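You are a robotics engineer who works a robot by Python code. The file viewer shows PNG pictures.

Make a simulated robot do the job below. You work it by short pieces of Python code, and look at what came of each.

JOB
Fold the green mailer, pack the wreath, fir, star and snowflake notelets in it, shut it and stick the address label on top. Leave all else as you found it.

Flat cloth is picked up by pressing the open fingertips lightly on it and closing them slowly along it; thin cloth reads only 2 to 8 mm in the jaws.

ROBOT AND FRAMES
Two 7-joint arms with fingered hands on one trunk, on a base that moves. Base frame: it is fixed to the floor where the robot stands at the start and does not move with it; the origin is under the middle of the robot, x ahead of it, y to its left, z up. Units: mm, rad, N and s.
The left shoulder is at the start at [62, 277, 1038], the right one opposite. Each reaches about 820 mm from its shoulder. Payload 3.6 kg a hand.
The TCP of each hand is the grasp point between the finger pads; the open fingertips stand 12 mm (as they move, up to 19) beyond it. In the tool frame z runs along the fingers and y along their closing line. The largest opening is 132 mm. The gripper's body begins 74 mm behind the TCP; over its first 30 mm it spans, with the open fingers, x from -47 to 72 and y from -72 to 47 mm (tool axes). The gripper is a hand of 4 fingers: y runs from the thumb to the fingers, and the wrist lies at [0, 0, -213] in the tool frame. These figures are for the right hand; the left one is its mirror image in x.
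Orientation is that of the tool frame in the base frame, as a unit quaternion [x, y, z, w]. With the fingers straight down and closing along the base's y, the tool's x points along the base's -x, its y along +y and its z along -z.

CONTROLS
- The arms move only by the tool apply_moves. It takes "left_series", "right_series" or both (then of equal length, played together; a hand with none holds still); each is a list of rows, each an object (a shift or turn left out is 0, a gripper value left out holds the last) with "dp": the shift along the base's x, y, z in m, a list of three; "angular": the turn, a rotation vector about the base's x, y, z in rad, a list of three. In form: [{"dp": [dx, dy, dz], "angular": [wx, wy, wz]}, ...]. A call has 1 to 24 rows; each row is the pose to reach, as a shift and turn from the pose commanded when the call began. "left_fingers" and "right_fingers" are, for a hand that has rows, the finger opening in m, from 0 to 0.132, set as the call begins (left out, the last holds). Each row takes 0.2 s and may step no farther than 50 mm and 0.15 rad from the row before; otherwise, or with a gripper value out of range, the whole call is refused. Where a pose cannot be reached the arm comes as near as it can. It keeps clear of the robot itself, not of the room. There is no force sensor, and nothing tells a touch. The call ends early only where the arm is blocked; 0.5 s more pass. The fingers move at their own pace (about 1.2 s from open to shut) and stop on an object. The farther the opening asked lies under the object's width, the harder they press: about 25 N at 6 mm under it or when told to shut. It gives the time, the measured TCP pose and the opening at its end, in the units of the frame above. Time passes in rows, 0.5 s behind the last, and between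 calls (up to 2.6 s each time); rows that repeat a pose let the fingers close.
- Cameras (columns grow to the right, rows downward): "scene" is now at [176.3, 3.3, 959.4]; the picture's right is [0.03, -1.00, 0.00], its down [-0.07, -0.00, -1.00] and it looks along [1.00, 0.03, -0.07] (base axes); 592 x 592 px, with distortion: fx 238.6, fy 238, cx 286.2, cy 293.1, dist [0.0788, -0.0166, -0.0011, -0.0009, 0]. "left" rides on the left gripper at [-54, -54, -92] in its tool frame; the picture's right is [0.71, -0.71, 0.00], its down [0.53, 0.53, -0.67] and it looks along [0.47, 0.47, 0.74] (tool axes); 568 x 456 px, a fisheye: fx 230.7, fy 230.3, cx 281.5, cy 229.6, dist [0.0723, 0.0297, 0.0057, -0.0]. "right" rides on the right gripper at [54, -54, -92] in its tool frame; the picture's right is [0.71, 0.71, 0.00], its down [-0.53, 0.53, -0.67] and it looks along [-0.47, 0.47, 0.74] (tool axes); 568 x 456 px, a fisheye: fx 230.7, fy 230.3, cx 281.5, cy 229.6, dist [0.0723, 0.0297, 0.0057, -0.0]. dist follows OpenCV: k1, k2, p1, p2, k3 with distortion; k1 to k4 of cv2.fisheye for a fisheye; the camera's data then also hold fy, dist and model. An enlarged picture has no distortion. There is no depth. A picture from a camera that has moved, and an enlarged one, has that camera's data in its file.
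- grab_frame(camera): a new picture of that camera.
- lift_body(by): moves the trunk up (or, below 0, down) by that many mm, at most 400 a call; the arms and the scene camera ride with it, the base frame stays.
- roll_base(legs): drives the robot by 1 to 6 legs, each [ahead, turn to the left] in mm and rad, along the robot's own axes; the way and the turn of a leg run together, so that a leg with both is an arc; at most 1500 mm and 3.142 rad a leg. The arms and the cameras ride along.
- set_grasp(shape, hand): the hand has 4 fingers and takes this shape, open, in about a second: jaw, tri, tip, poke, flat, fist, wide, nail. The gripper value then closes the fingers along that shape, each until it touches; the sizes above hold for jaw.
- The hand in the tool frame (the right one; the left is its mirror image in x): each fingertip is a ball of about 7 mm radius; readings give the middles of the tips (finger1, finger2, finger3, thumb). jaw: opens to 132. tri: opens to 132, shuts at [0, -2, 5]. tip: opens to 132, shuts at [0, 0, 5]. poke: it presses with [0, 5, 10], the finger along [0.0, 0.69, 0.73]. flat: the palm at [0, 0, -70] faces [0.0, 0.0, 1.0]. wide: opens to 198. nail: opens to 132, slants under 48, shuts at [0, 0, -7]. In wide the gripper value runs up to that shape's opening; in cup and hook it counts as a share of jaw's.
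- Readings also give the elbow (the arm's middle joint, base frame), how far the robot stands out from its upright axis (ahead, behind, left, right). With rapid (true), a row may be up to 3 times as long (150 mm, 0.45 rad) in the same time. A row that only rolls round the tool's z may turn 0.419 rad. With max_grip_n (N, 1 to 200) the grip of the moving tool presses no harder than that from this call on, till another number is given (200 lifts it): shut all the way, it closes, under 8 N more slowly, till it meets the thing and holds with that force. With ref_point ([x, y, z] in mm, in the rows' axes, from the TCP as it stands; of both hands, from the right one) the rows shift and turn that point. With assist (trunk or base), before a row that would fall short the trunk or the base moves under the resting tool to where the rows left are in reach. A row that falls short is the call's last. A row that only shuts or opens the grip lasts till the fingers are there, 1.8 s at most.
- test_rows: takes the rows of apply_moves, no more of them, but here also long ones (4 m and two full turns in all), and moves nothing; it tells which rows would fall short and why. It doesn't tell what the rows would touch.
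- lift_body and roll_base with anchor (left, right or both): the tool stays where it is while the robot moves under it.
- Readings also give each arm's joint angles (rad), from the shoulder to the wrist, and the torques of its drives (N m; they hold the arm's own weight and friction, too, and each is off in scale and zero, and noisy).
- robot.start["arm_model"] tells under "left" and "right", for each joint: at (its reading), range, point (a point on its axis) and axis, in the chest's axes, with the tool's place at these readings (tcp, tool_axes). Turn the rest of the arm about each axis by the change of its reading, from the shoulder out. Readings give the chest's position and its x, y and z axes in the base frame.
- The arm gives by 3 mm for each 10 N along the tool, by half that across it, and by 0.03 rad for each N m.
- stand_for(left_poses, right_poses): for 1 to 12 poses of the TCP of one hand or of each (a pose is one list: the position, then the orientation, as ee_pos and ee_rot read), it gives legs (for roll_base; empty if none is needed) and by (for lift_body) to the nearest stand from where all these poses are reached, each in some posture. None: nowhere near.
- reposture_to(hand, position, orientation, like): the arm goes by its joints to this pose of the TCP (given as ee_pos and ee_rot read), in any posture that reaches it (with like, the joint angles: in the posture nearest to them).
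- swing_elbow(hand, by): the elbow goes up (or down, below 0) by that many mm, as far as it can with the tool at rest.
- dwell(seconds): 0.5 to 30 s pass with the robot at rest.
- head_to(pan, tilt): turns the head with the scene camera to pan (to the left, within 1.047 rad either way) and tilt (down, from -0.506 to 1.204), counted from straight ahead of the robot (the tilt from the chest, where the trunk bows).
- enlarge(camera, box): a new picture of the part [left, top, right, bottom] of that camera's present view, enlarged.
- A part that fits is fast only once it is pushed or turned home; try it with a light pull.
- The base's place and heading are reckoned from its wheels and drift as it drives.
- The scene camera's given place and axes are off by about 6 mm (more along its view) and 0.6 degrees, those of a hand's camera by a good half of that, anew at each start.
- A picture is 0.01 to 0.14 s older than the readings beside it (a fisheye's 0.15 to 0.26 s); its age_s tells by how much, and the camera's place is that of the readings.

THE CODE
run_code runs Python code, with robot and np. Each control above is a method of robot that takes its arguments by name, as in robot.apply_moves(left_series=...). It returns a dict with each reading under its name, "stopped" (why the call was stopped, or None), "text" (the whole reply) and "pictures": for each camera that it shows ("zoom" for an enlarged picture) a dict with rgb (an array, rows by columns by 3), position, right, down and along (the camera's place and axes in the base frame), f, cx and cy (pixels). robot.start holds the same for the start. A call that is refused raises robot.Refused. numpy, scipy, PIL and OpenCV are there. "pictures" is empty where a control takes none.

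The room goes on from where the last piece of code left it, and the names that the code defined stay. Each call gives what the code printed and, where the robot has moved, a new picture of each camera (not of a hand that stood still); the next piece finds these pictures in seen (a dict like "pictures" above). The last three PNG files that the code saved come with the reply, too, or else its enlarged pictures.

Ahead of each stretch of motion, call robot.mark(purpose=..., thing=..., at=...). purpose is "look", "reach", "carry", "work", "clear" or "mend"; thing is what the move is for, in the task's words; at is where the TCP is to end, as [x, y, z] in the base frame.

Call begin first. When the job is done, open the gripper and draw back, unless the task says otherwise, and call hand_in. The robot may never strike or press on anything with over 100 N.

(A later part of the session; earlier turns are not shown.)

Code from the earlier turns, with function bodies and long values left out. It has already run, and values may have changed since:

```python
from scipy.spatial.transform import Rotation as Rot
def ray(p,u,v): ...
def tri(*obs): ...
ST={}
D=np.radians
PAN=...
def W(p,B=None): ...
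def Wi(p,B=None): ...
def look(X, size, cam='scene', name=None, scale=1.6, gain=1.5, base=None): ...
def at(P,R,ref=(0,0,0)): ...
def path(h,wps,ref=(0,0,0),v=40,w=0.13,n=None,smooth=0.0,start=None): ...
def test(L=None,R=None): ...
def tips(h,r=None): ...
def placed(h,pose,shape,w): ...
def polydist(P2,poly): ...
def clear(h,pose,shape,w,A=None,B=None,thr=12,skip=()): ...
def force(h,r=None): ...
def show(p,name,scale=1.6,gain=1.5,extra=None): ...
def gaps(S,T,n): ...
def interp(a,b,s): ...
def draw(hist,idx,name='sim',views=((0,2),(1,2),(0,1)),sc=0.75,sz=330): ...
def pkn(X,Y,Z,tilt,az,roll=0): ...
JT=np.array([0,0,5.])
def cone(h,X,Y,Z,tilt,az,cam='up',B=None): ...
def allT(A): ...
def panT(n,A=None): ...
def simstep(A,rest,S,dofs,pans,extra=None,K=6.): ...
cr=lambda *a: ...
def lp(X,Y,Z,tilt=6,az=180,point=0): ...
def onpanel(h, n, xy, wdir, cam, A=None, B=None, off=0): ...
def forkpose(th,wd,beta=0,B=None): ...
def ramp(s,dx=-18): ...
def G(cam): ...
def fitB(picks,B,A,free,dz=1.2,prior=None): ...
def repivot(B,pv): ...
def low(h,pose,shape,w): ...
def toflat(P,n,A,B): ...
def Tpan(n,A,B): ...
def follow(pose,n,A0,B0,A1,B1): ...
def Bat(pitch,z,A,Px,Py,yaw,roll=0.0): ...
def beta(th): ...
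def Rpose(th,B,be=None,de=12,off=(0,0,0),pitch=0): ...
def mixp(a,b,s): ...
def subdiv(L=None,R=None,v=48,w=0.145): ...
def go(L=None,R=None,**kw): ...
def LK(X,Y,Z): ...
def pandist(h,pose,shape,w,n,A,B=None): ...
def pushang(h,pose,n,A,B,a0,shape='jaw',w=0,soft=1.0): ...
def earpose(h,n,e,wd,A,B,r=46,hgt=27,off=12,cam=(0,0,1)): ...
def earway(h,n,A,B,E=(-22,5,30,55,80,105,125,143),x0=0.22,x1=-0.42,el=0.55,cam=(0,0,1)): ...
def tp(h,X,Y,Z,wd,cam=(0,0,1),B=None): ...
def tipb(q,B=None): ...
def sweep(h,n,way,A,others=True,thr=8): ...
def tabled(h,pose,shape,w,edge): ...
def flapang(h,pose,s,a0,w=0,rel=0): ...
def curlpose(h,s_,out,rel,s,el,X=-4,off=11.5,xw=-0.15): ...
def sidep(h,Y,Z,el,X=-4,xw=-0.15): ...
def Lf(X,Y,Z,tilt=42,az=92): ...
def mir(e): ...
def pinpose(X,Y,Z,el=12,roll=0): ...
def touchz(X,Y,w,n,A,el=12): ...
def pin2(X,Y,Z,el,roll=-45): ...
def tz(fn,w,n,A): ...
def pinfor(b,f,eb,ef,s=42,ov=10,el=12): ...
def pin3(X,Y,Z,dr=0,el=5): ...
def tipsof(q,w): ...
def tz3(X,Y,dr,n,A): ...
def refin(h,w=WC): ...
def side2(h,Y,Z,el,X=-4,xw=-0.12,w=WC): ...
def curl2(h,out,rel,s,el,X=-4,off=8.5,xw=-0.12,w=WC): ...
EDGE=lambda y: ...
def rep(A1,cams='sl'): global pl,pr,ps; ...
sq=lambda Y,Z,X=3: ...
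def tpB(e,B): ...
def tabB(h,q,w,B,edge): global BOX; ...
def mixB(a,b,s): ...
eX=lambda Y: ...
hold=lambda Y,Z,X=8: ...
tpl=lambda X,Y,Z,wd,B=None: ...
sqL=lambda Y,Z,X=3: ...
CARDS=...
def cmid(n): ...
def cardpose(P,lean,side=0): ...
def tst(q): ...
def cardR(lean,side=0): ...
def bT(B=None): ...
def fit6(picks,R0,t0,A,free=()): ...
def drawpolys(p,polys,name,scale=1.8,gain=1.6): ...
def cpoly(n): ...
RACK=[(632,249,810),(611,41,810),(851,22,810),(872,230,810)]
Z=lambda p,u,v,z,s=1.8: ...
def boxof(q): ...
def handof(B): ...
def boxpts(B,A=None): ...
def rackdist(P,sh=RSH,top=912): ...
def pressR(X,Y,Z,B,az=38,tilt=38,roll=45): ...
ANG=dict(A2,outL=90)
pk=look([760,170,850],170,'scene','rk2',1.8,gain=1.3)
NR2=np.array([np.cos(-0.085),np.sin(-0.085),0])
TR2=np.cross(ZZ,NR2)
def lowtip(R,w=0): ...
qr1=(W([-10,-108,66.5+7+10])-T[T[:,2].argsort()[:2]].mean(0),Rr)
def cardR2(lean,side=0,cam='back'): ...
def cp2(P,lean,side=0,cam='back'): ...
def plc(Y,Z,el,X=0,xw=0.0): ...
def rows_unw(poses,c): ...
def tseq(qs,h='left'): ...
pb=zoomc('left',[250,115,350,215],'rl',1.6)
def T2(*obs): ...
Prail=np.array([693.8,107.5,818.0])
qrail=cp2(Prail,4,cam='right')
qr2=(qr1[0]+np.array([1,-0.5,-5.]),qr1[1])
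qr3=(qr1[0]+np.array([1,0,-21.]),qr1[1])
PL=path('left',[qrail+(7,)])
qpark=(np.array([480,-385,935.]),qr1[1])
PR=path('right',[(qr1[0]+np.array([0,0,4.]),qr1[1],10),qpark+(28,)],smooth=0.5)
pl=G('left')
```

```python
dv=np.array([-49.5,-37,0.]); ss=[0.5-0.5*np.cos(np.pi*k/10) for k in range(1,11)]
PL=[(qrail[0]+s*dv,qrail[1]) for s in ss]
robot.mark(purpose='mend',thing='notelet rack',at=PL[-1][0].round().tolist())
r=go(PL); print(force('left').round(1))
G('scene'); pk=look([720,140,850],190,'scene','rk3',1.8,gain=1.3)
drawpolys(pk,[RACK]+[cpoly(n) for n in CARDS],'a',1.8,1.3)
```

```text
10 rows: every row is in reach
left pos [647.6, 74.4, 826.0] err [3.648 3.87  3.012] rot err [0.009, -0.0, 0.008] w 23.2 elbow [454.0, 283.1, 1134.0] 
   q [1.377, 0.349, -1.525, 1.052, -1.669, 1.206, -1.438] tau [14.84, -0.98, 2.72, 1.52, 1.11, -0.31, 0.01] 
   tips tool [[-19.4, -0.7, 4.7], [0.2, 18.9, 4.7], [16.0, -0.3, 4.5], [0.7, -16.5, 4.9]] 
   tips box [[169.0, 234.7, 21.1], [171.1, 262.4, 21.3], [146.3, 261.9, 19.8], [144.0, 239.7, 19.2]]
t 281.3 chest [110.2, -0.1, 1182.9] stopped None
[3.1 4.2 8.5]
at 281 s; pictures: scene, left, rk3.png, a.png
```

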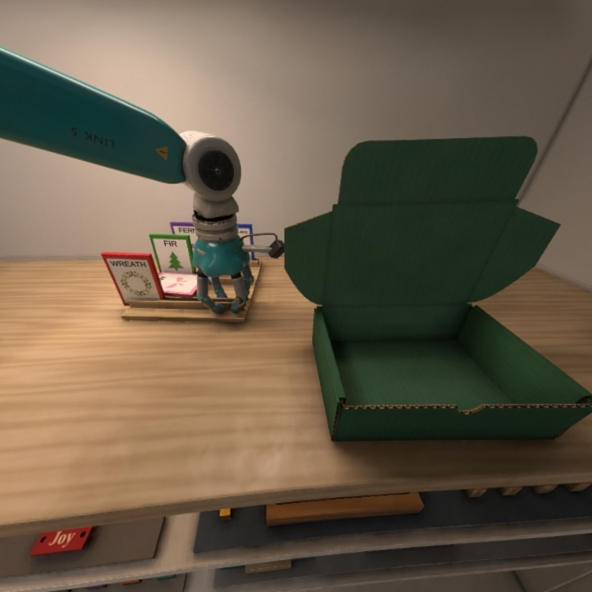

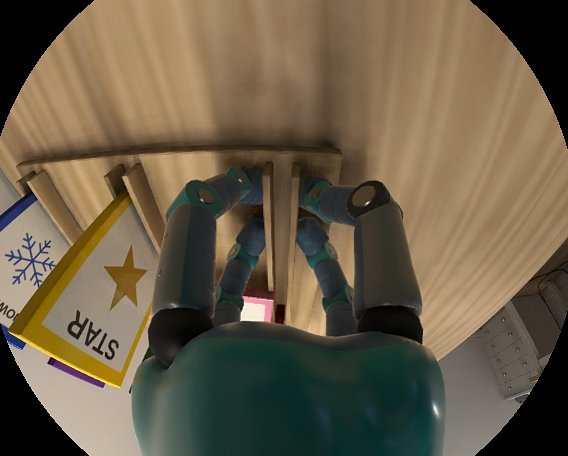

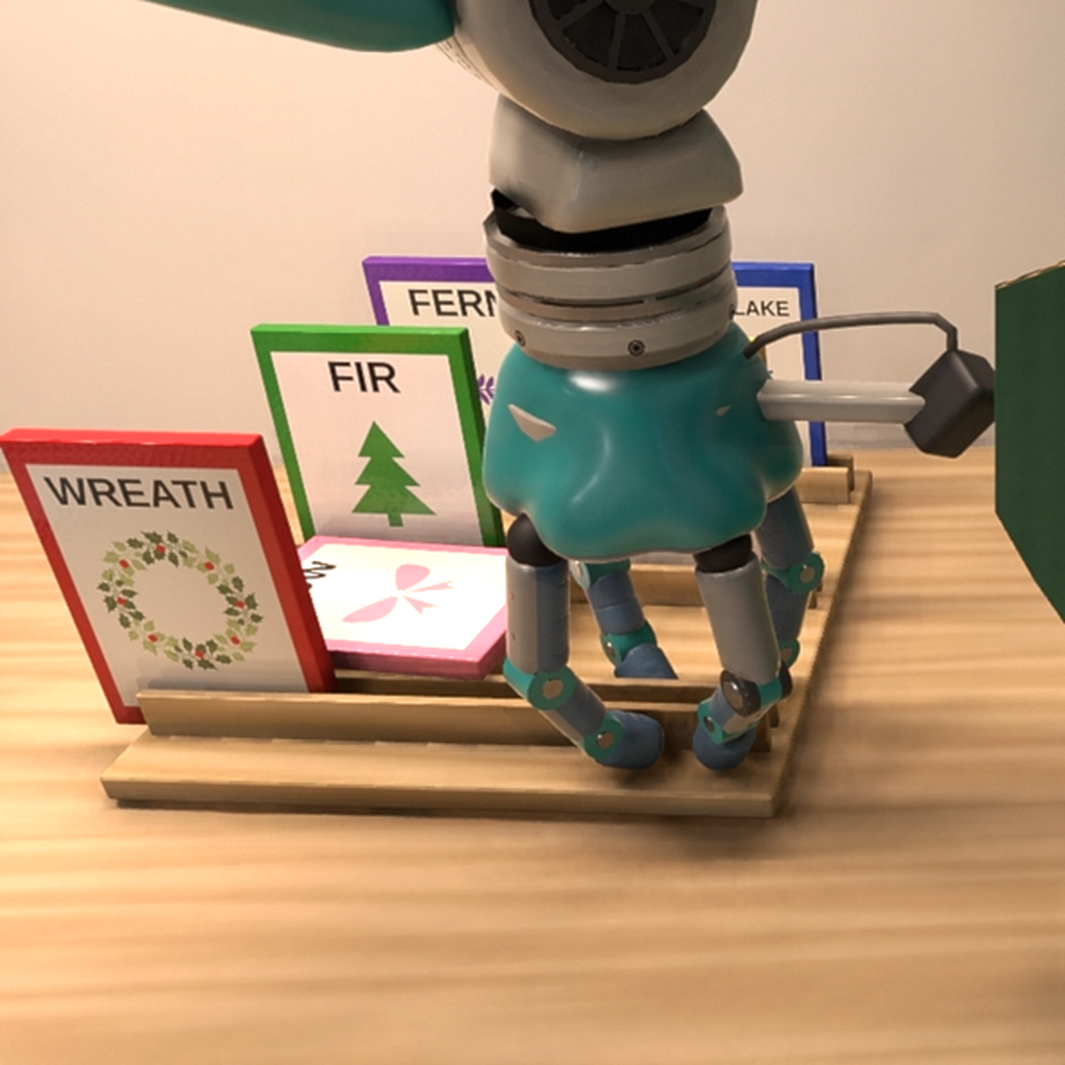

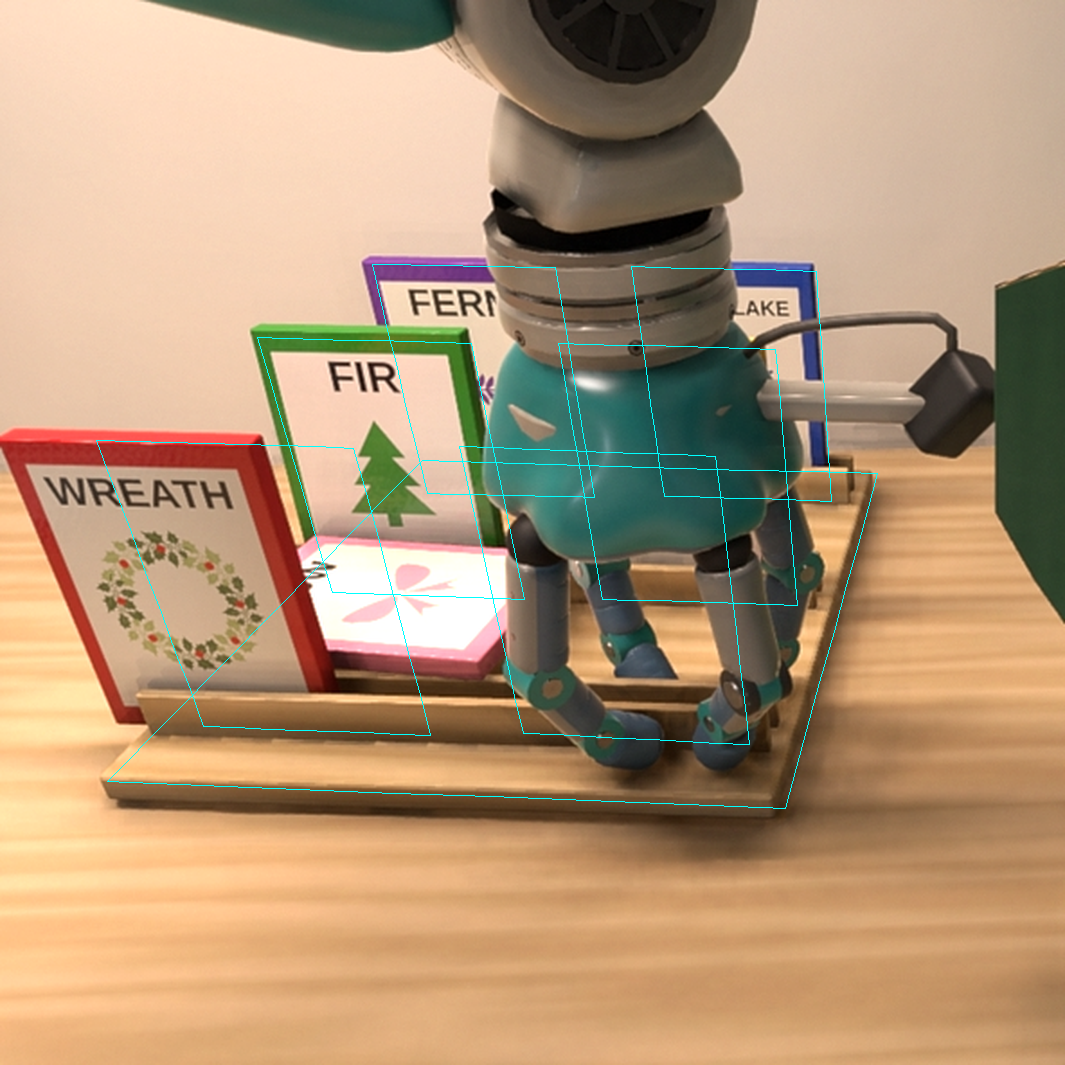

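```python
qn=(ST['cmd_left'][0]+np.array([2.5,3,1.]),qrail[1])
robot.mark(purpose='clear',thing='notelet rack',at=qn[0].round().tolist())
r=go([qn,qn],lf=46,max_grip_n=200)
print(tips('left').round(1))
for n,(u,v) in dict(wR=(253,445),firL=(250,333),firR=(462,336),snR=(814,271)).items(): print(n,Z(pk,u,v,911).round(1))
print(Z(pk,101,781,811.5).round(1),Z(pk,773,799,811.5).round(1),Z(pk,868,472,811.5).round(1))
pl=G('left'); show(pl,'l',1.6)
```

```text
2 rows: every row is in reach
left pos [646.2, 72.7, 825.0] err [-0.252 -0.83   1.012] rot err [0.003, 0.002, 0.003] w 40.1 elbow [454.0, 283.1, 1134.0] 
   q [1.377, 0.351, -1.524, 1.052, -1.663, 1.206, -1.445] tau [16.28, 2.81, 2.75, -0.17, 0.01, -0.15, 0.04] 
   tips tool [[-27.2, 0.2, 4.5], [0.4, 27.1, 5.0], [25.4, 0.3, 4.7], [0.1, -24.8, 5.1]] 
   tips box [[173.2, 227.6, 20.8], [175.9, 266.0, 20.3], [139.4, 267.8, 18.2], [136.6, 232.2, 17.7]]
t 282.2 chest [109.8, -0.5, 1182.9] stopped None
[[664.2  52.1 821.8]
 [666.9  90.5 821.3]
 [630.4  92.3 819.2]
 [627.6  56.7 818.7]]
wR [652.7 185.7 911. ]
firL [749.8 227.2 911. ]
firR [744.8 154.6 911. ]
snR [818.7  41.1 911. ]
[630.3 249.6 811.5] [613.9  44.8 811.5] [849.8  26.1 811.5]
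at 282 s; pictures: scene, left, l.png
```

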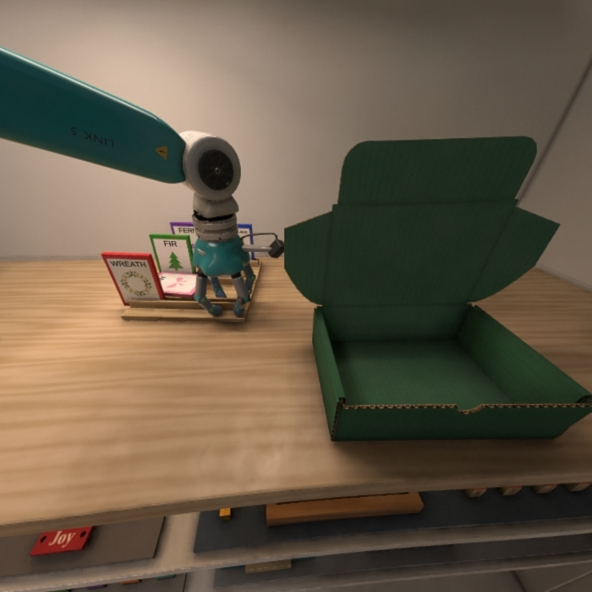

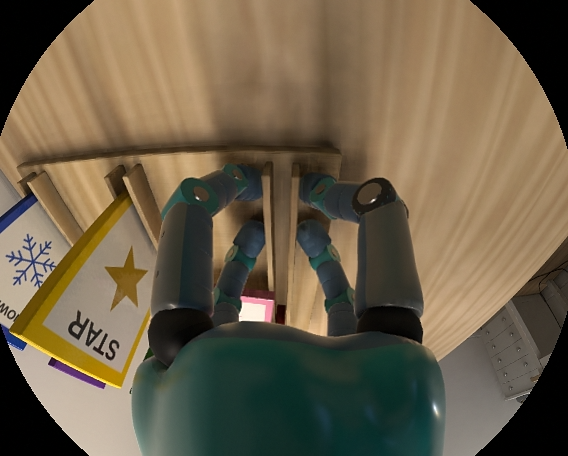

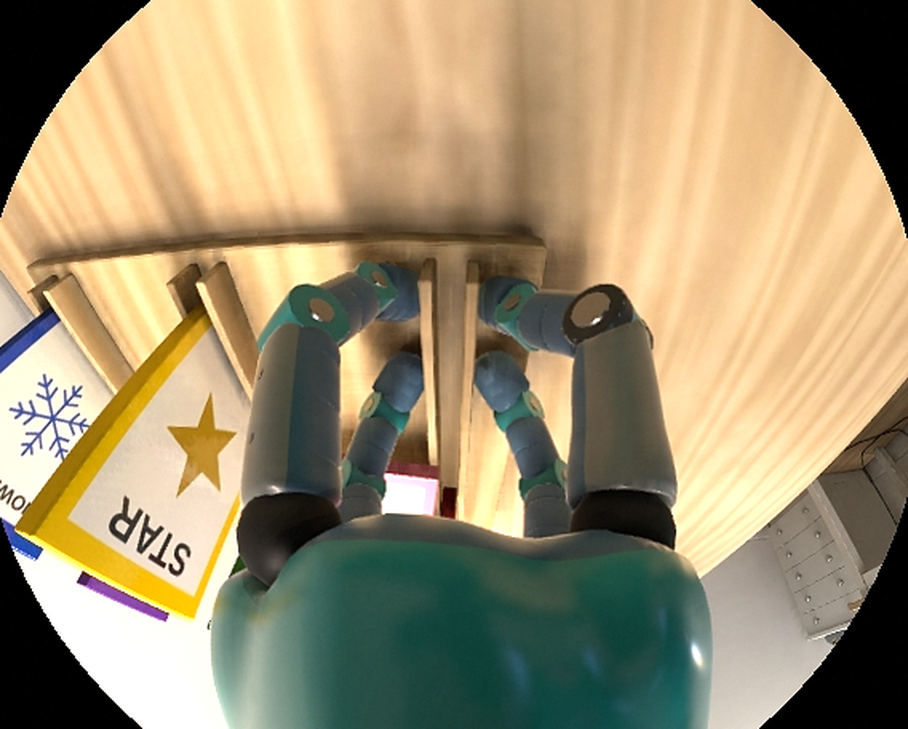

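```python
Pw=np.array([652.7,185.7,911])+37.5*TR2+4.5*NR2+[-2,0,0]; print(Pw)
qa=cp2(Pw+[0,0,24],25); q0=ST['cmd_left'][:2]
w1=(q0[0]+np.array([0,0,30.]),q0[1]); w2=at([640,95,915],mixp(q0,qa,0.35)[1],JT); w3=at([645,165,948],mixp(q0,qa,0.8)[1],JT)
PL=path('left',[w1+(14,),w2,w3,qa+(25,)],v=38,w=0.145,smooth=0.6)
def carddist(q,w,cards):
    S=placed('left',q,'jaw',w); out={}
    for n,P in cards.items():
        d=S[:,:3]-(P-[0,0,50]); l=np.c_[np.abs(d@NR2)-4.5,np.abs(d@TR2)-37.5,np.abs(d[:,2])-50]; m=(np.linalg.norm(np.maximum(l,0),axis=1)-S[:,3]).min()
        if m<25: out[n]=round(float(m),1)
    return out
CP={n:cmid(n)+[0,2,1.4] for n in ('fir','star','fern','snowflake')}; CP['wreath']=Pw
for q in PL: print((q[0]+q[1]@JT).round(),carddist(q,46,CP),clear('left',q,'jaw',46,thr=25))
robot.mark(purpose='reach',thing='wreath notelet',at=qa[0].round().tolist())
r=go(PL,lf=46)
pl=G('left'); drawpolys(pl,[[Pw+a*37.5*TR2+b*4.5*NR2 for a,b in ((1,1),(1,-1),(-1,-1),(-1,1))]],'l',1.6,1.3)
G('scene'); pk=look([680,180,880],190,'scene','rk4',1.8,gain=1.3)
```

```text
[658.367 222.683 911.   ]
[647.  74. 832.] {} {}
[647.  74. 846.] {} {}
[645.  78. 862.] {} {}
[644.  83. 878.] {} {}
[642.  88. 894.] {} {}
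[641.  95. 909.] {} {}
[641. 105. 919.] {} {}
[642. 118. 926.] {} {}
[643. 132. 932.] {'wreath': 24.3} {}
[644. 145. 939.] {'wreath': 21.1} {}
[645. 159. 944.] {'wreath': 23.8} {}
[648. 178. 945.] {'wreath': 24.0} {}
[653. 200. 940.] {'wreath': 19.1} {}
[658. 223. 935.] {'wreath': 13.8} {}
14 rows: every row is in reach
left pos [657.9, 223.2, 940.2] err [1.638 0.338 0.668] rot err [-0.003, -0.0, 0.004] w 46.6 elbow [399.3, 464.6, 1190.0] 
   q [1.328, 0.979, -1.368, 1.768, -2.007, 1.155, 0.309] tau [15.19, 4.01, 3.7, -0.4, -0.37, -0.15, 0.04] 
   tips tool [[-29.8, 0.1, 5.4], [-0.4, 28.3, 4.5], [29.5, 0.2, 5.5], [-0.4, -30.0, 5.4]] 
   tips box [[189.9, 418.1, 143.1], [152.6, 420.2, 126.7], [148.6, 379.4, 125.4], [186.9, 376.1, 143.4]]
t 285.5 chest [109.8, -0.5, 1182.9] stopped None
at 286 s; pictures: scene, left, l.png, rk4.png
```

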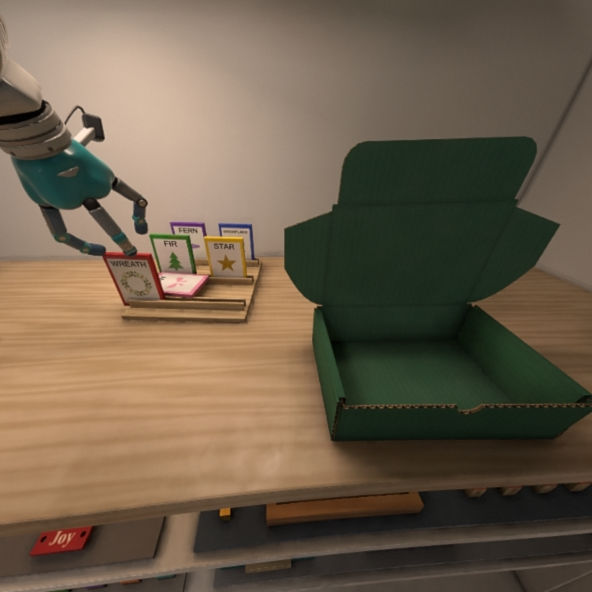

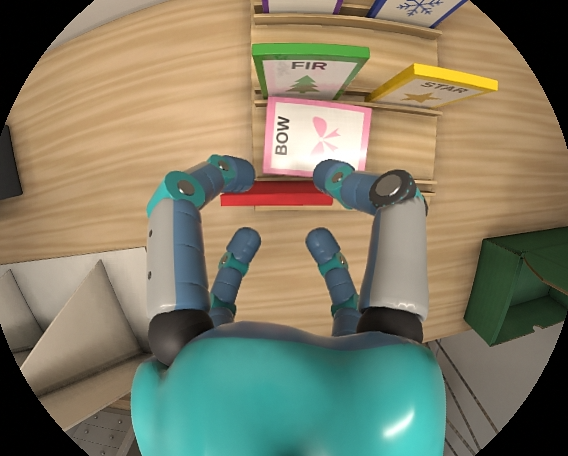

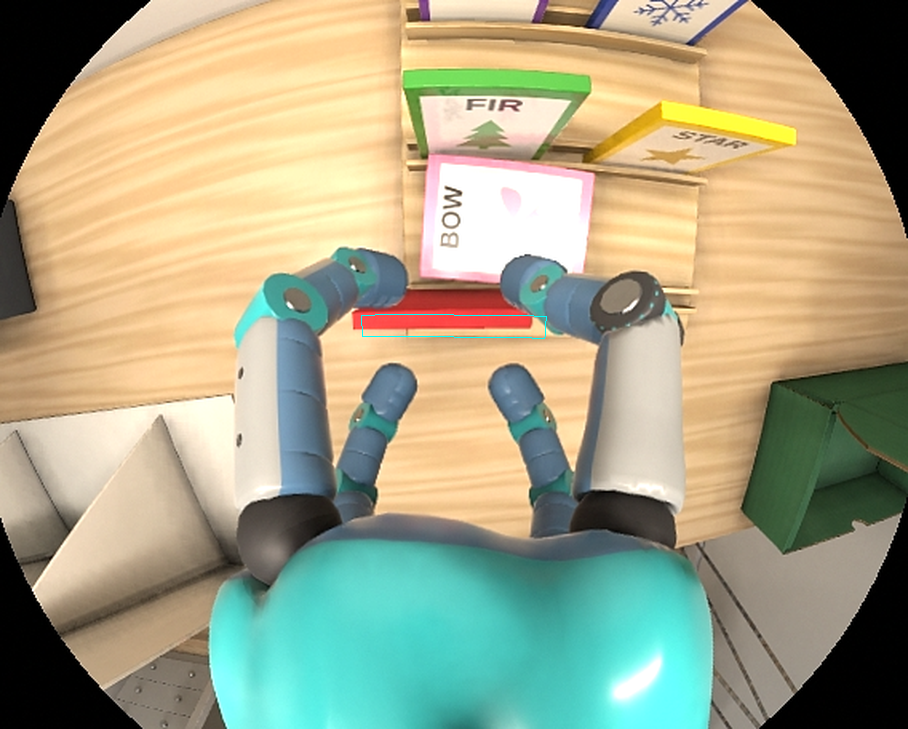

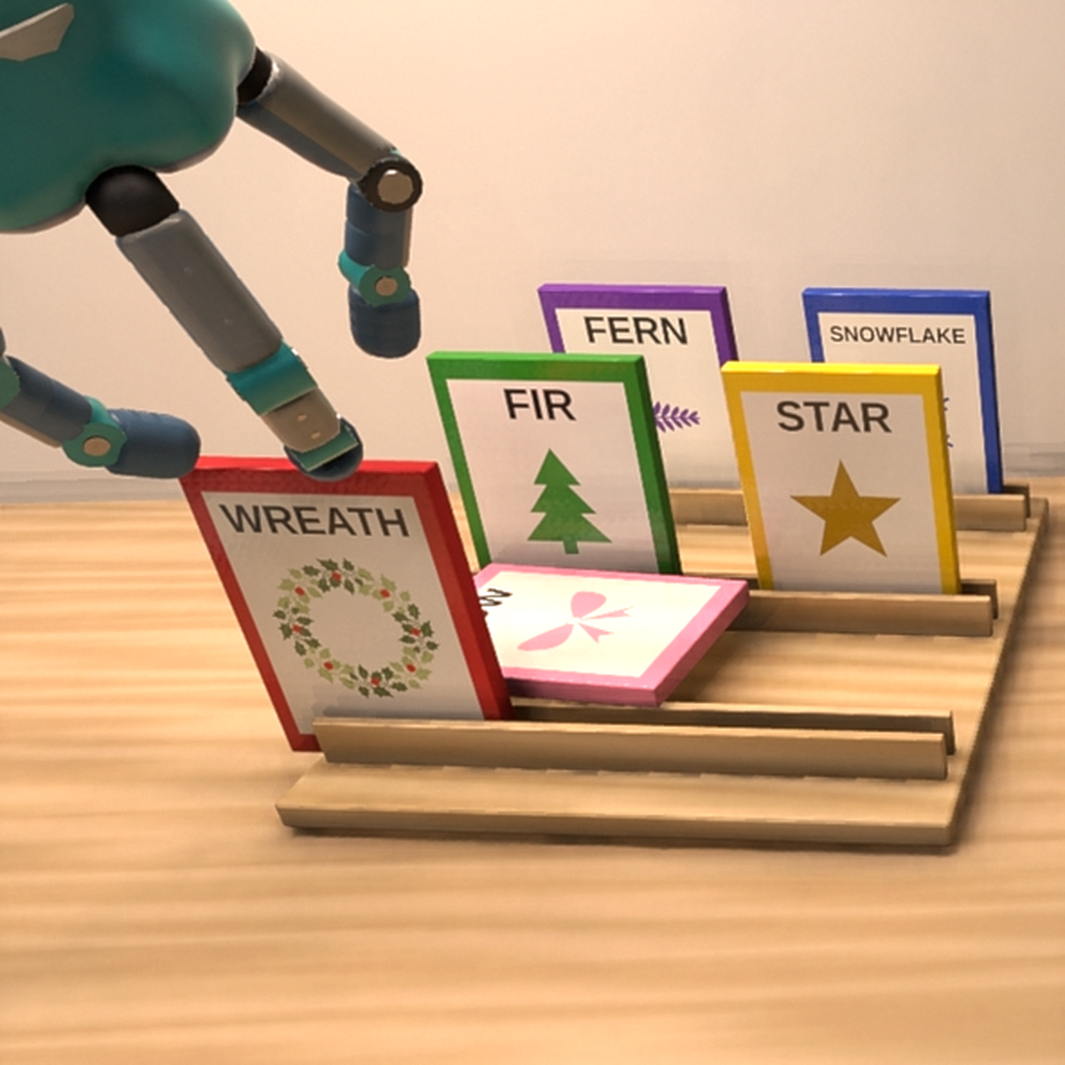

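```python
M={}
for n,a,b in [('wL',(353,328),(180,470)),('wR',(531,327),(425,474)),('fL',(403,86),(426,360)),('fR',(589,91),(638,363)),('sL',(663,116),(722,372)),('sR',(794,141),(939,375)),
              ('bowFarL',(428,155),(493,564)),('bowFarR',(594,169),(748,582)),('rail1R',(694,312),(943,735))]:
    M[n],e=T2((pl,*a,1.6),(pk,*b,1.8)); print(n,M[n].round(1),e)
print(Z(pl,420,277,836,1.6),Z(pl,583,283,836,1.6),Z(pk,655,692,836))
print(Z(pk,802,297,910),Z(pk,989,299,910))
```

```text
wL [662.  262.3 909.1] [2.4, 2.4]
wR [655.9 189.8 908.9] [1.3, 1.3]
fL [757.4 233.1 907.9] [2.2, 2.2]
fR [753.  159.  907.2] [1.9, 1.9]
sL [743.5 127.2 907.5] [1.0, 1.0]
sR [739.8  53.  907. ] [0.8, 0.8]
bowFarL [749.2 227.6 832.7] [3.1, 3.1]
bowFarR [736.5 129.4 830.6] [1.0, 1.0]
rail1R [642.7  49.9 823.7] [1.9, 1.9]
[675.664 240.882 836.   ] [665.884 142.149 836.   ] [654.066 138.    836.   ]
[825.564 114.768 910.   ] [821.13   41.536 910.   ]
at 286 s; pictures: none, as the robot has not moved
```

```python
qg=cp2([660.8,225.2,893.5],25)
robot.mark(purpose='reach',thing='wreath notelet',at=qg[0].round().tolist())
r=go(path('left',[cp2([661,225.2,912],25)+(14,),qg+(10,)],smooth=0.3),quiet=True)
r=go([qg],lf=0,max_grip_n=7)
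print(tips('left').round(1))
pl=G('left'); show(pl,'l',1.6,gain=1.3)
G('scene'); pk=look([660,220,880],150,'scene','rk5',1.6,gain=1.3)
```

```text
4 rows: every row is in reach
1 rows: every row is in reach
left pos [658.6, 225.7, 898.7] err [-0.095  0.321  0.668] rot err [0.003, 0.004, 0.003] w 16.6 elbow [401.3, 458.6, 1169.7] 
   q [1.262, 0.942, -1.395, 1.721, -2.077, 1.1, 0.314] tau [14.31, 5.05, 3.92, -0.15, -0.4, -0.42, -0.01] 
   tips tool [[-14.9, 0.3, 6.3], [-0.1, 15.0, 6.1], [15.1, -0.3, 5.0], [-0.1, -15.7, 5.9]] 
   tips box [[180.5, 410.9, 96.3], [161.5, 412.4, 87.8], [159.3, 391.0, 88.7], [179.3, 389.2, 97.0]]
t 288.4 chest [109.9, -0.4, 1182.9] stopped None
[[671.5 235.4 897.3]
 [652.5 236.9 888.8]
 [650.3 215.5 889.7]
 [670.3 213.7 898. ]]
at 288 s; pictures: scene, left, l.png, rk5.png
```

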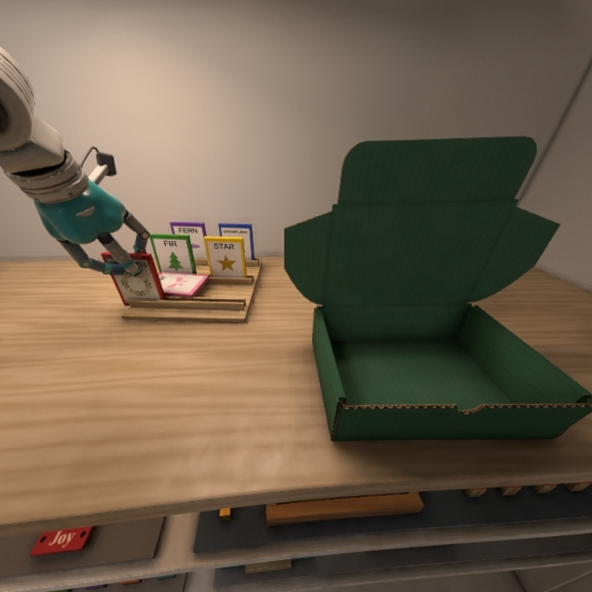

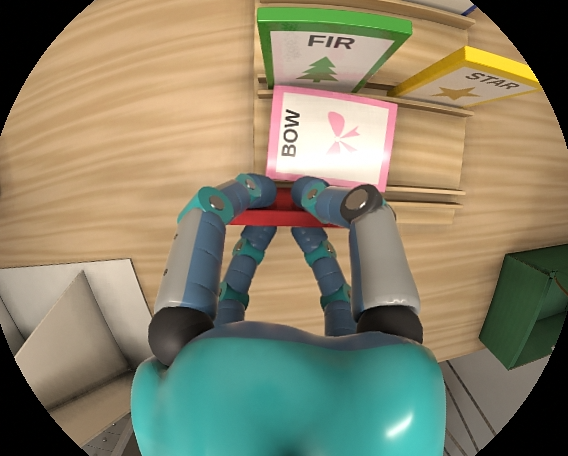

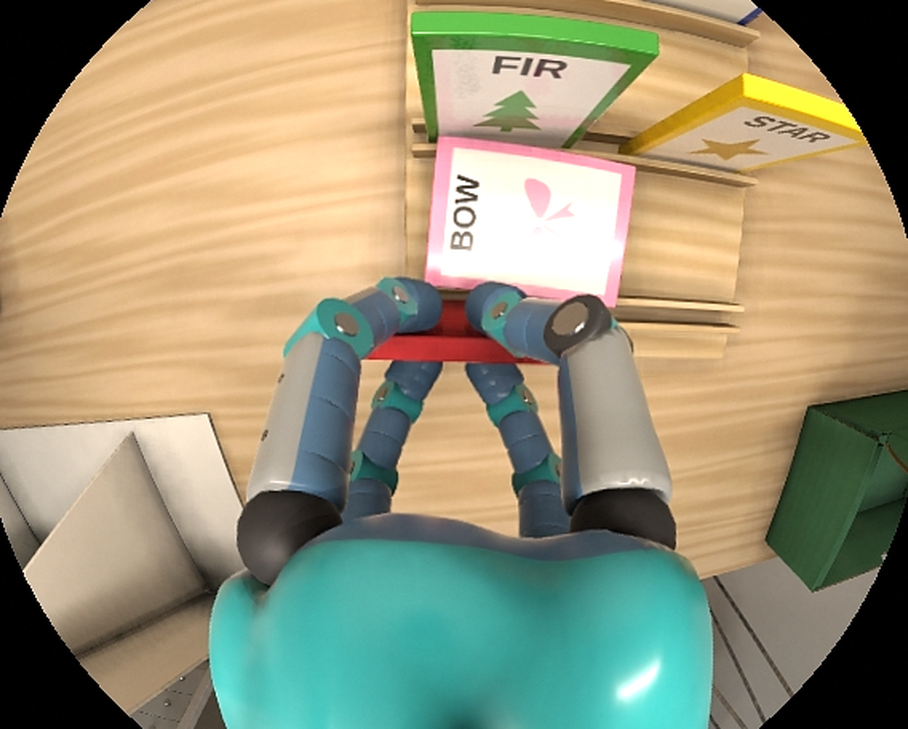

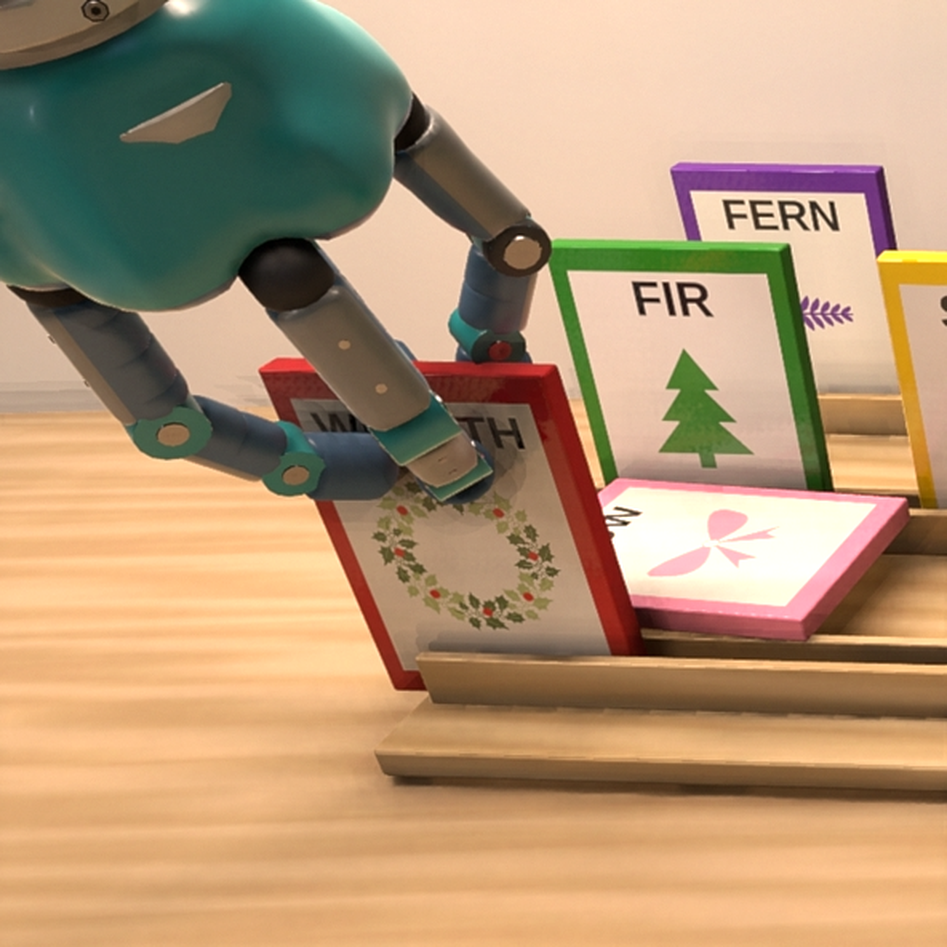

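```python
BOX=dict(x=491,y=-177.5,z=801.,yaw=0.0); ANG.update(lid=5.5,front=85,back=85)
def cardloc(qg,top):  # card corners in the tool frame
    P=np.array([top+a*37.5*TR2+b*4.5*NR2+[0,0,-c*100] for c in (0,1) for a,b in ((1,1),(1,-1),(-1,-1),(-1,1))]); return (P-qg[0])@qg[1]
def cardw(q,CL): return CL@q[1].T+q[0]
def cardbox(q,CL,thr=20):
    C=cardw(q,CL); P=np.vstack([C[i]+np.linspace(0,1,9)[:,None]*(C[j]-C[i]) for i,j in ((0,4),(1,5),(2,6),(3,7),(4,7),(5,6),(0,3),(1,2))]); Pb=Wi(P); out={}
    for n in PAN:
        R,t=panT(n,None); Pl=(Pb-t)@R; d=(np.hypot(polydist(Pl[:,:2],PAN[n][3]),Pl[:,2])-1.3).min()
        if d<thr: out[n]=round(float(d),1)
    return out
def carrypath(qg,qb,mid):
    P=qg[0]+qg[1]@JT
    w=[(qg[0]+np.array([0,0,20.]),qg[1],10),(qg[0]+np.array([-12,0,48.]),qg[1],24)]
    for Pm,s in mid: w.append(at(Pm,mixp(qg,qb,s)[1],JT))
    return path('left',w+[qb+(30,)],v=42,w=0.14,smooth=0.6)
CL=cardloc(qg,np.array([660.8,225.8,909.5]))
qb=plc(30,112,64,X=0)
PL=carrypath(qg,qb,[([560,130,958],0.4),([495,-20,965],0.85),([491,-110,950],1.0)])
for q in PL: print((q[0]+q[1]@JT).round(),cardw(q,CL)[:,2].min().round(),cardbox(q,CL),clear('left',q,'jaw',16,thr=20))
print(Wi(cardw(qb,CL)).round(1))
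test(PL)
```

```text
[661. 225. 903.] 819.0 {} {}
[659. 225. 915.] 831.0 {} {}
[652. 224. 932.] 848.0 {} {}
[639. 214. 942.] 857.0 {} {}
[623. 197. 946.] 860.0 {} {}
[606. 180. 949.] 862.0 {} {}
[590. 162. 952.] 865.0 {} {}
[574. 144. 955.] 868.0 {} {}
[559. 125. 958.] 872.0 {} {}
[547. 101. 959.] 875.0 {} {}
[537.  77. 960.] 879.0 {} {}
[526.  52. 962.] 883.0 {} {}
[515.  27. 963.] 888.0 {} {}
[505.   3. 964.] 893.0 {} {}
[497. -26. 963.] 897.0 {} {}
[493. -63. 958.] 896.0 {} {}
[ 492. -100.  949.] 892.0 {} {}
[ 491. -126.  933.] 877.0 {} {}
[ 491. -148.  913.] 857.0 {} {}
[[-38.1  45.2 118.6]
 [-38.1  39.6 125.6]
 [ 36.9  39.6 125.6]
 [ 36.9  45.2 118.6]
 [-38.1 -32.5  55.7]
 [-38.1 -38.1  62.7]
 [ 36.9 -38.1  62.7]
 [ 36.9 -32.5  55.7]]
19 rows: every row is in reach
at 288 s; pictures: scene
```

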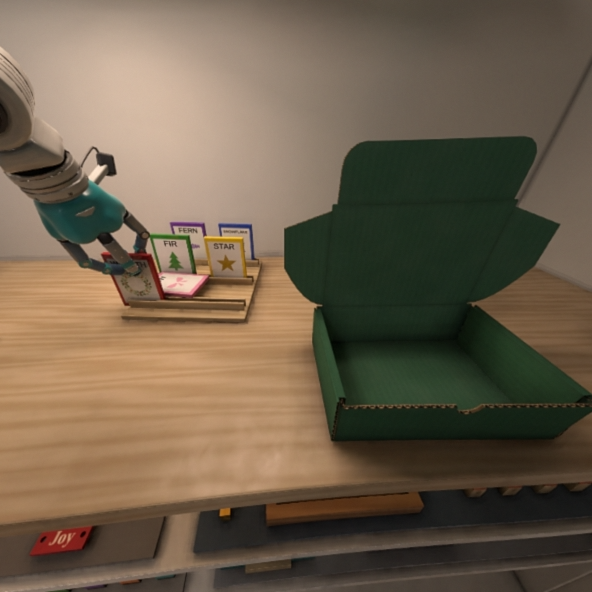

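```python
robot.mark(purpose='carry',thing='wreath notelet',at=qb[0].round().tolist())
r=go(PL)
def meas(h): r=ST['r']; return (np.array(r[h+'_ee_pos']),Rot.from_quat(r[h+'_ee_rot']).as_matrix())
def drawcard(p,name,scale,CL,gain=1.6):
    C=cardw(meas('left'),CL); drawpolys(p,[C[[0,3,7,4]],C[[1,2,6,5]],W([[72,105.7,1.3],[-72,105.7,1.3],[-72,-105.7,1.3],[72,-105.7,1.3]])],name,scale,gain)
p2=G('scene'); pl=G('left'); drawcard(p2,'s',1.8,CL); drawcard(pl,'l',1.6,CL)
```

```text
19 rows: every row is in reach
left pos [490.4, -147.4, 920.6] err [-0.6   -2.092  3.106] rot err [0.001, 0.004, 0.001] w 14.0 elbow [445.0, 230.3, 1109.3] 
   q [1.321, 0.164, -1.213, 1.477, -1.845, 1.169, 2.295] tau [13.72, 1.97, 3.59, 1.15, -0.11, -0.48, 0.04] 
   tips tool [[-10.8, -0.5, 4.3], [0.0, 11.8, 6.1], [13.2, -0.3, 3.9], [0.1, -10.9, 3.9]] 
   tips box [[-7.9, 35.4, 112.3], [-8.9, 19.9, 117.8], [9.0, 20.2, 120.0], [7.1, 35.3, 112.7]]
t 292.7 chest [109.7, -0.5, 1180.9] stopped None
at 293 s; pictures: scene, left, s.png, l.png
```

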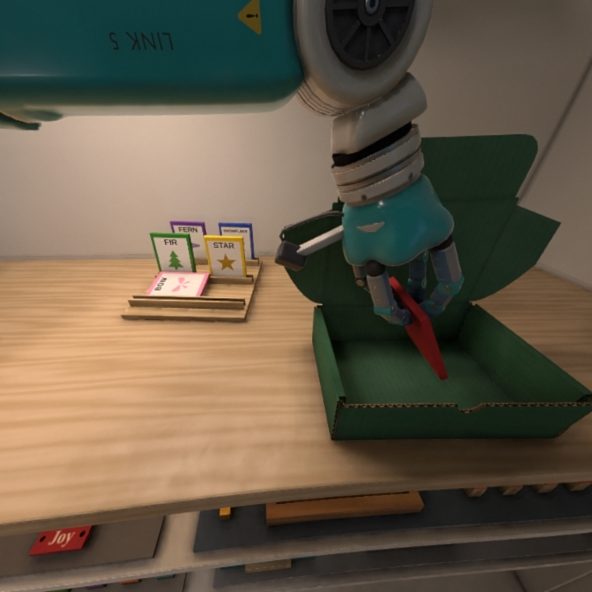

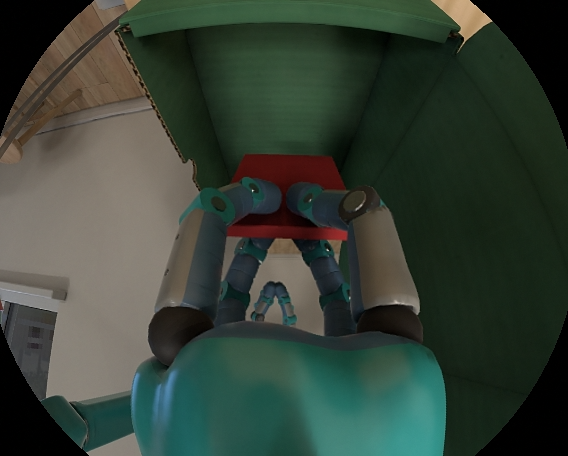

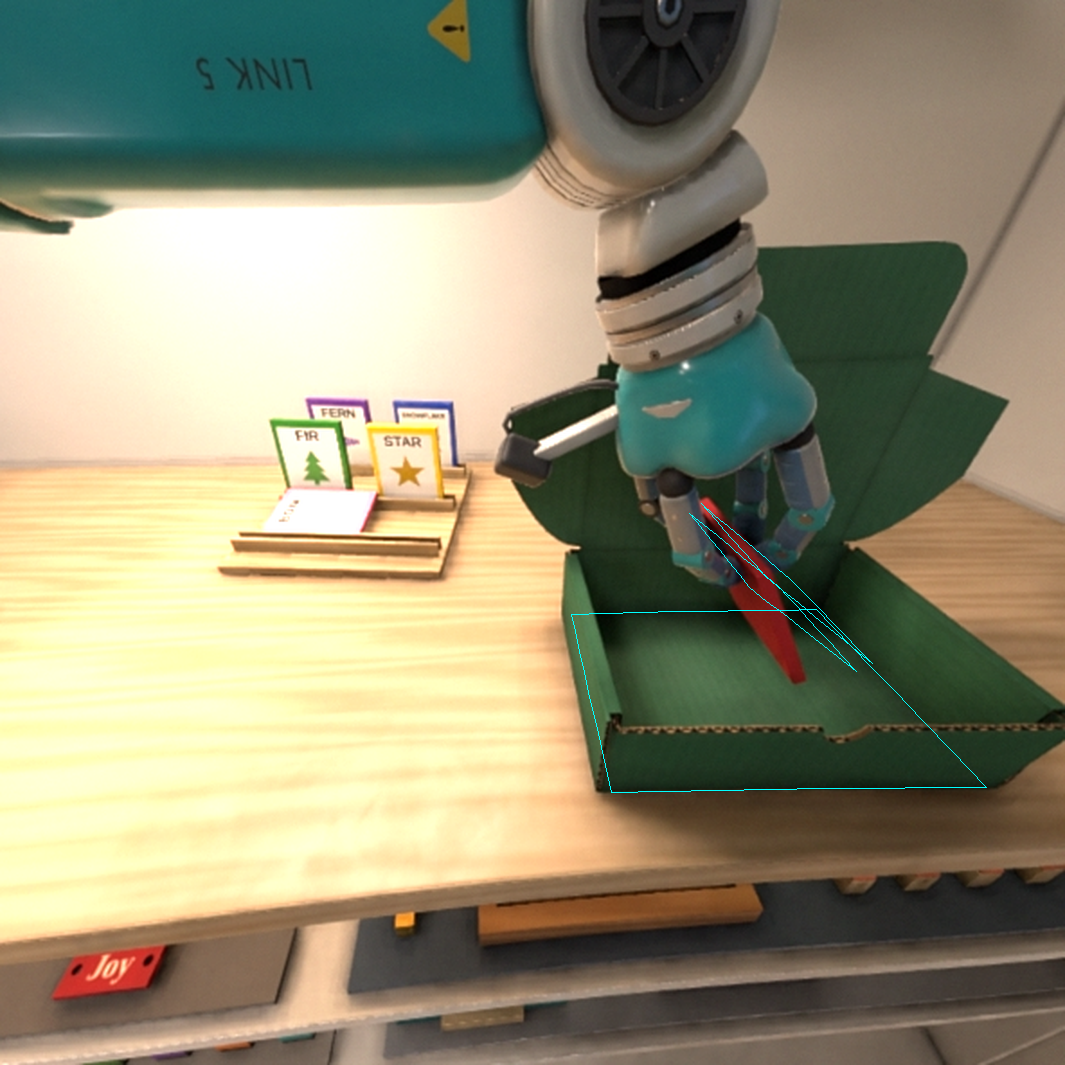

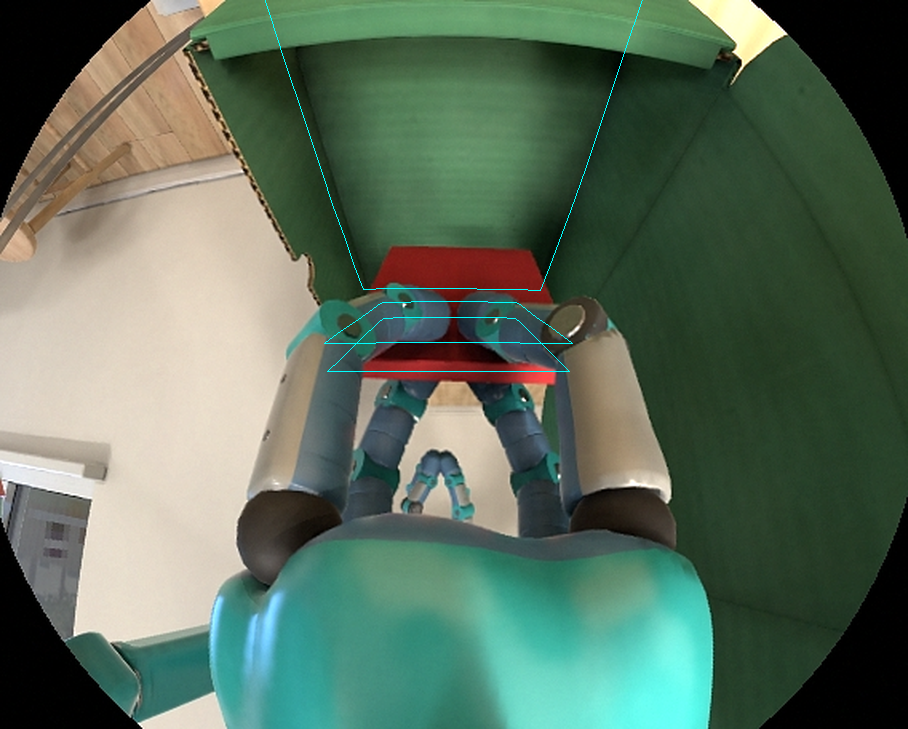

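```python
p2=G('scene'); pl=G('left')
picks=[(pl,192,47,1.6,'front',(-135.7,110.5),0),(pl,305,258,1.6,'front',(-125,0),0),(pl,738,58,1.6,'back',(137.4,110.5),0),(p2,598,792,1.8,'base',(-73,114),-1),(p2,1003,786,1.8,'base',(-73,-114),-1),(p2,1008,401,1.8,'dR',(249.5,-158),0),(p2,843,738,1.8,'front',(-125,0),0),(p2,934,355,1.8,'lid',(276,-102.8),0),(p2,567,551,1.8,'outL',(72.5,179),0)]
B2,A2=fitB(picks,BOX,ANG,['x','y','yaw','lid','front'])
print(Wi(T2((pl,391,247,1.6),(p2,793,683,1.8))[0],B2), T2((pl,391,247,1.6),(p2,793,683,1.8))[1])
def onX(p,u,v,s,X,B):
    o,d=ray(p,(u+.5)/s-.5,(v+.5)/s-.5); ob=Wi(o,B); db=d@bT(B)[0]; return ob+db*(X-ob[0])/db[0]
print(onX(p2,793,683,1.8,-37.5,B2),onX(p2,805,680,1.8,-37.5,B2),onX(pl,391,247,1.6,-37.5,B2),onX(pl,530,250,1.6,37.5,B2),onX(p2,706,499,1.8,37.5,B2))
print(Wi(tips('left'),B2))
```

```text
{'x': 492.6, 'y': -179.4, 'yaw': -0.0015, 'lid': 4.4, 'front': 87.2} res mm [3.  1.9 2.2 1.3 1.6 1.  2.4 1.5 2.5]
[-33.672  -7.172  40.572] [0.3, 0.3]
[-37.5    -3.297  45.796] [-37.5    -9.382  48.375] [-37.5   -24.753  25.139] [37.5   -0.586 47.01 ] [ 37.5    35.658 130.238]
[[ -9.527  37.328 112.272]
 [-10.521  21.848 117.797]
 [  7.378  22.158 120.037]
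 [  5.537  37.226 112.72 ]]
at 293 s; pictures: none, as the robot has not moved
```

```python
BOX=dict(x=492.2,y=-179.0,z=801.,yaw=0.0); ANG.update(lid=4.5,front=86.5,back=86)
EL=np.array([0.,2.0,-2.5])   # the left arm reads this much off its aim here
def off(q,e=EL): return (q[0]+e,q[1])
def arc(Y0,h,th,L=80): t=D(th); return Y0+L*np.cos(t)-4.5*np.sin(t),1.3+h+L*np.sin(t)+4.5*np.cos(t)
def layplan(Y0,h,X=1.5,L=80):
    dn=[off(plc(*arc(Y0,h+8,62,L),64,X)),off(plc(*arc(Y0,h,61,L),63.5,X))+(5,)]
    pv=[off(plc(*arc(Y0,h-0.5,th,L),el,X))+(11,) for th,el in ((52,62.5),(43,61.5),(35,60.5),(27,60))]
    rl=[off(plc(Y0+74,h+27,64,X))+(8,),off(plc(Y0+90,h+25,66,X))+(8,)]
    return dn,pv,rl
dn,pv,rl=layplan(-58,0)
for q in dn+pv: print(tipb(q[:2]).round(),clear('left',off(q,-EL),'jaw',14,thr=14))
for q in [pv[-1]]+rl: print(tipb(q[:2]).round(),clear('left',off(q,-EL),'jaw',42,thr=14))
PL=path('left',[dn[0]+(22,)]+dn[1:]+pv,smooth=0.4); test(PL)
```

```text
[  2. -22.  80.] {}
[  2. -21.  71.] {}
[  2. -10.  64.] {}
[ 2. -1. 56.] {}
[ 2.  7. 48.] {}
[ 2. 13. 39.] {}
[ 2. 13. 39.] {}
[ 2. 18. 24.] {'base:f1': 9.8, 'base:th': 9.8}
[ 2. 34. 22.] {'base:f1': 8.4, 'base:th': 8.4, 'spL:f1': 12.3, 'spL:th': 12.3, 'inL:f1': 12.3, 'inL:th': 12.3}
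9 rows: every row is in reach
at 293 s; pictures: scene
```

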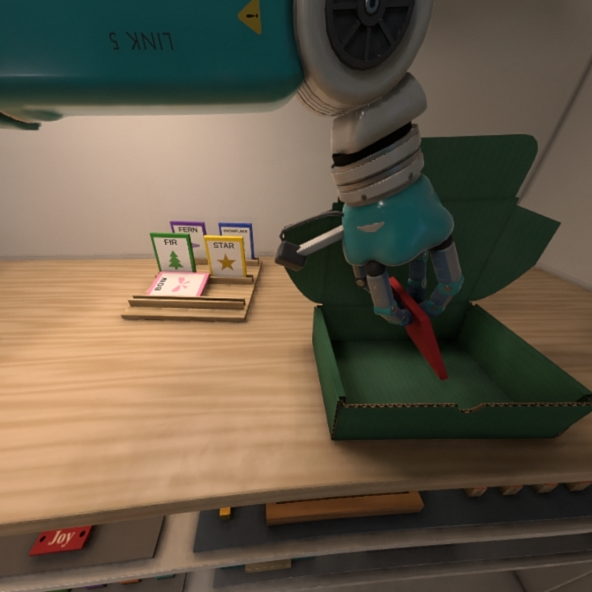

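```python
robot.mark(purpose='carry',thing='wreath notelet',at=PL[-1][0].round().tolist())
r=go(PL)
G('scene'); pk=look(W([0,0,30]),240,'scene','pk6',1.6,gain=2.0); pl=G('left'); show(pl,'l',1.6,gain=1.8)
```

```text
9 rows: every row is in reach
left pos [493.9, -167.7, 853.2] err [ 0.2   -4.438  9.241] rot err [-0.038, 0.003, 0.012] w 15.0 elbow [426.5, 226.9, 1059.2] 
   q [1.183, 0.103, -1.278, 1.344, -1.923, 0.967, 2.19] tau [9.18, 2.03, -2.11, 0.01, -0.4, 2.17, -0.39] 
   tips tool [[-14.8, -0.8, 7.3], [-0.2, 12.9, 3.9], [12.9, 0.0, 3.6], [-0.8, -17.2, 5.5]] 
   tips box [[-8.3, 16.6, 40.2], [-7.4, 1.5, 53.7], [10.9, 1.8, 54.0], [13.2, 19.3, 40.7]]
t 295.0 chest [109.2, -0.4, 1181.0] stopped None
at 295 s; pictures: scene, left, pk6.png, l.png
```

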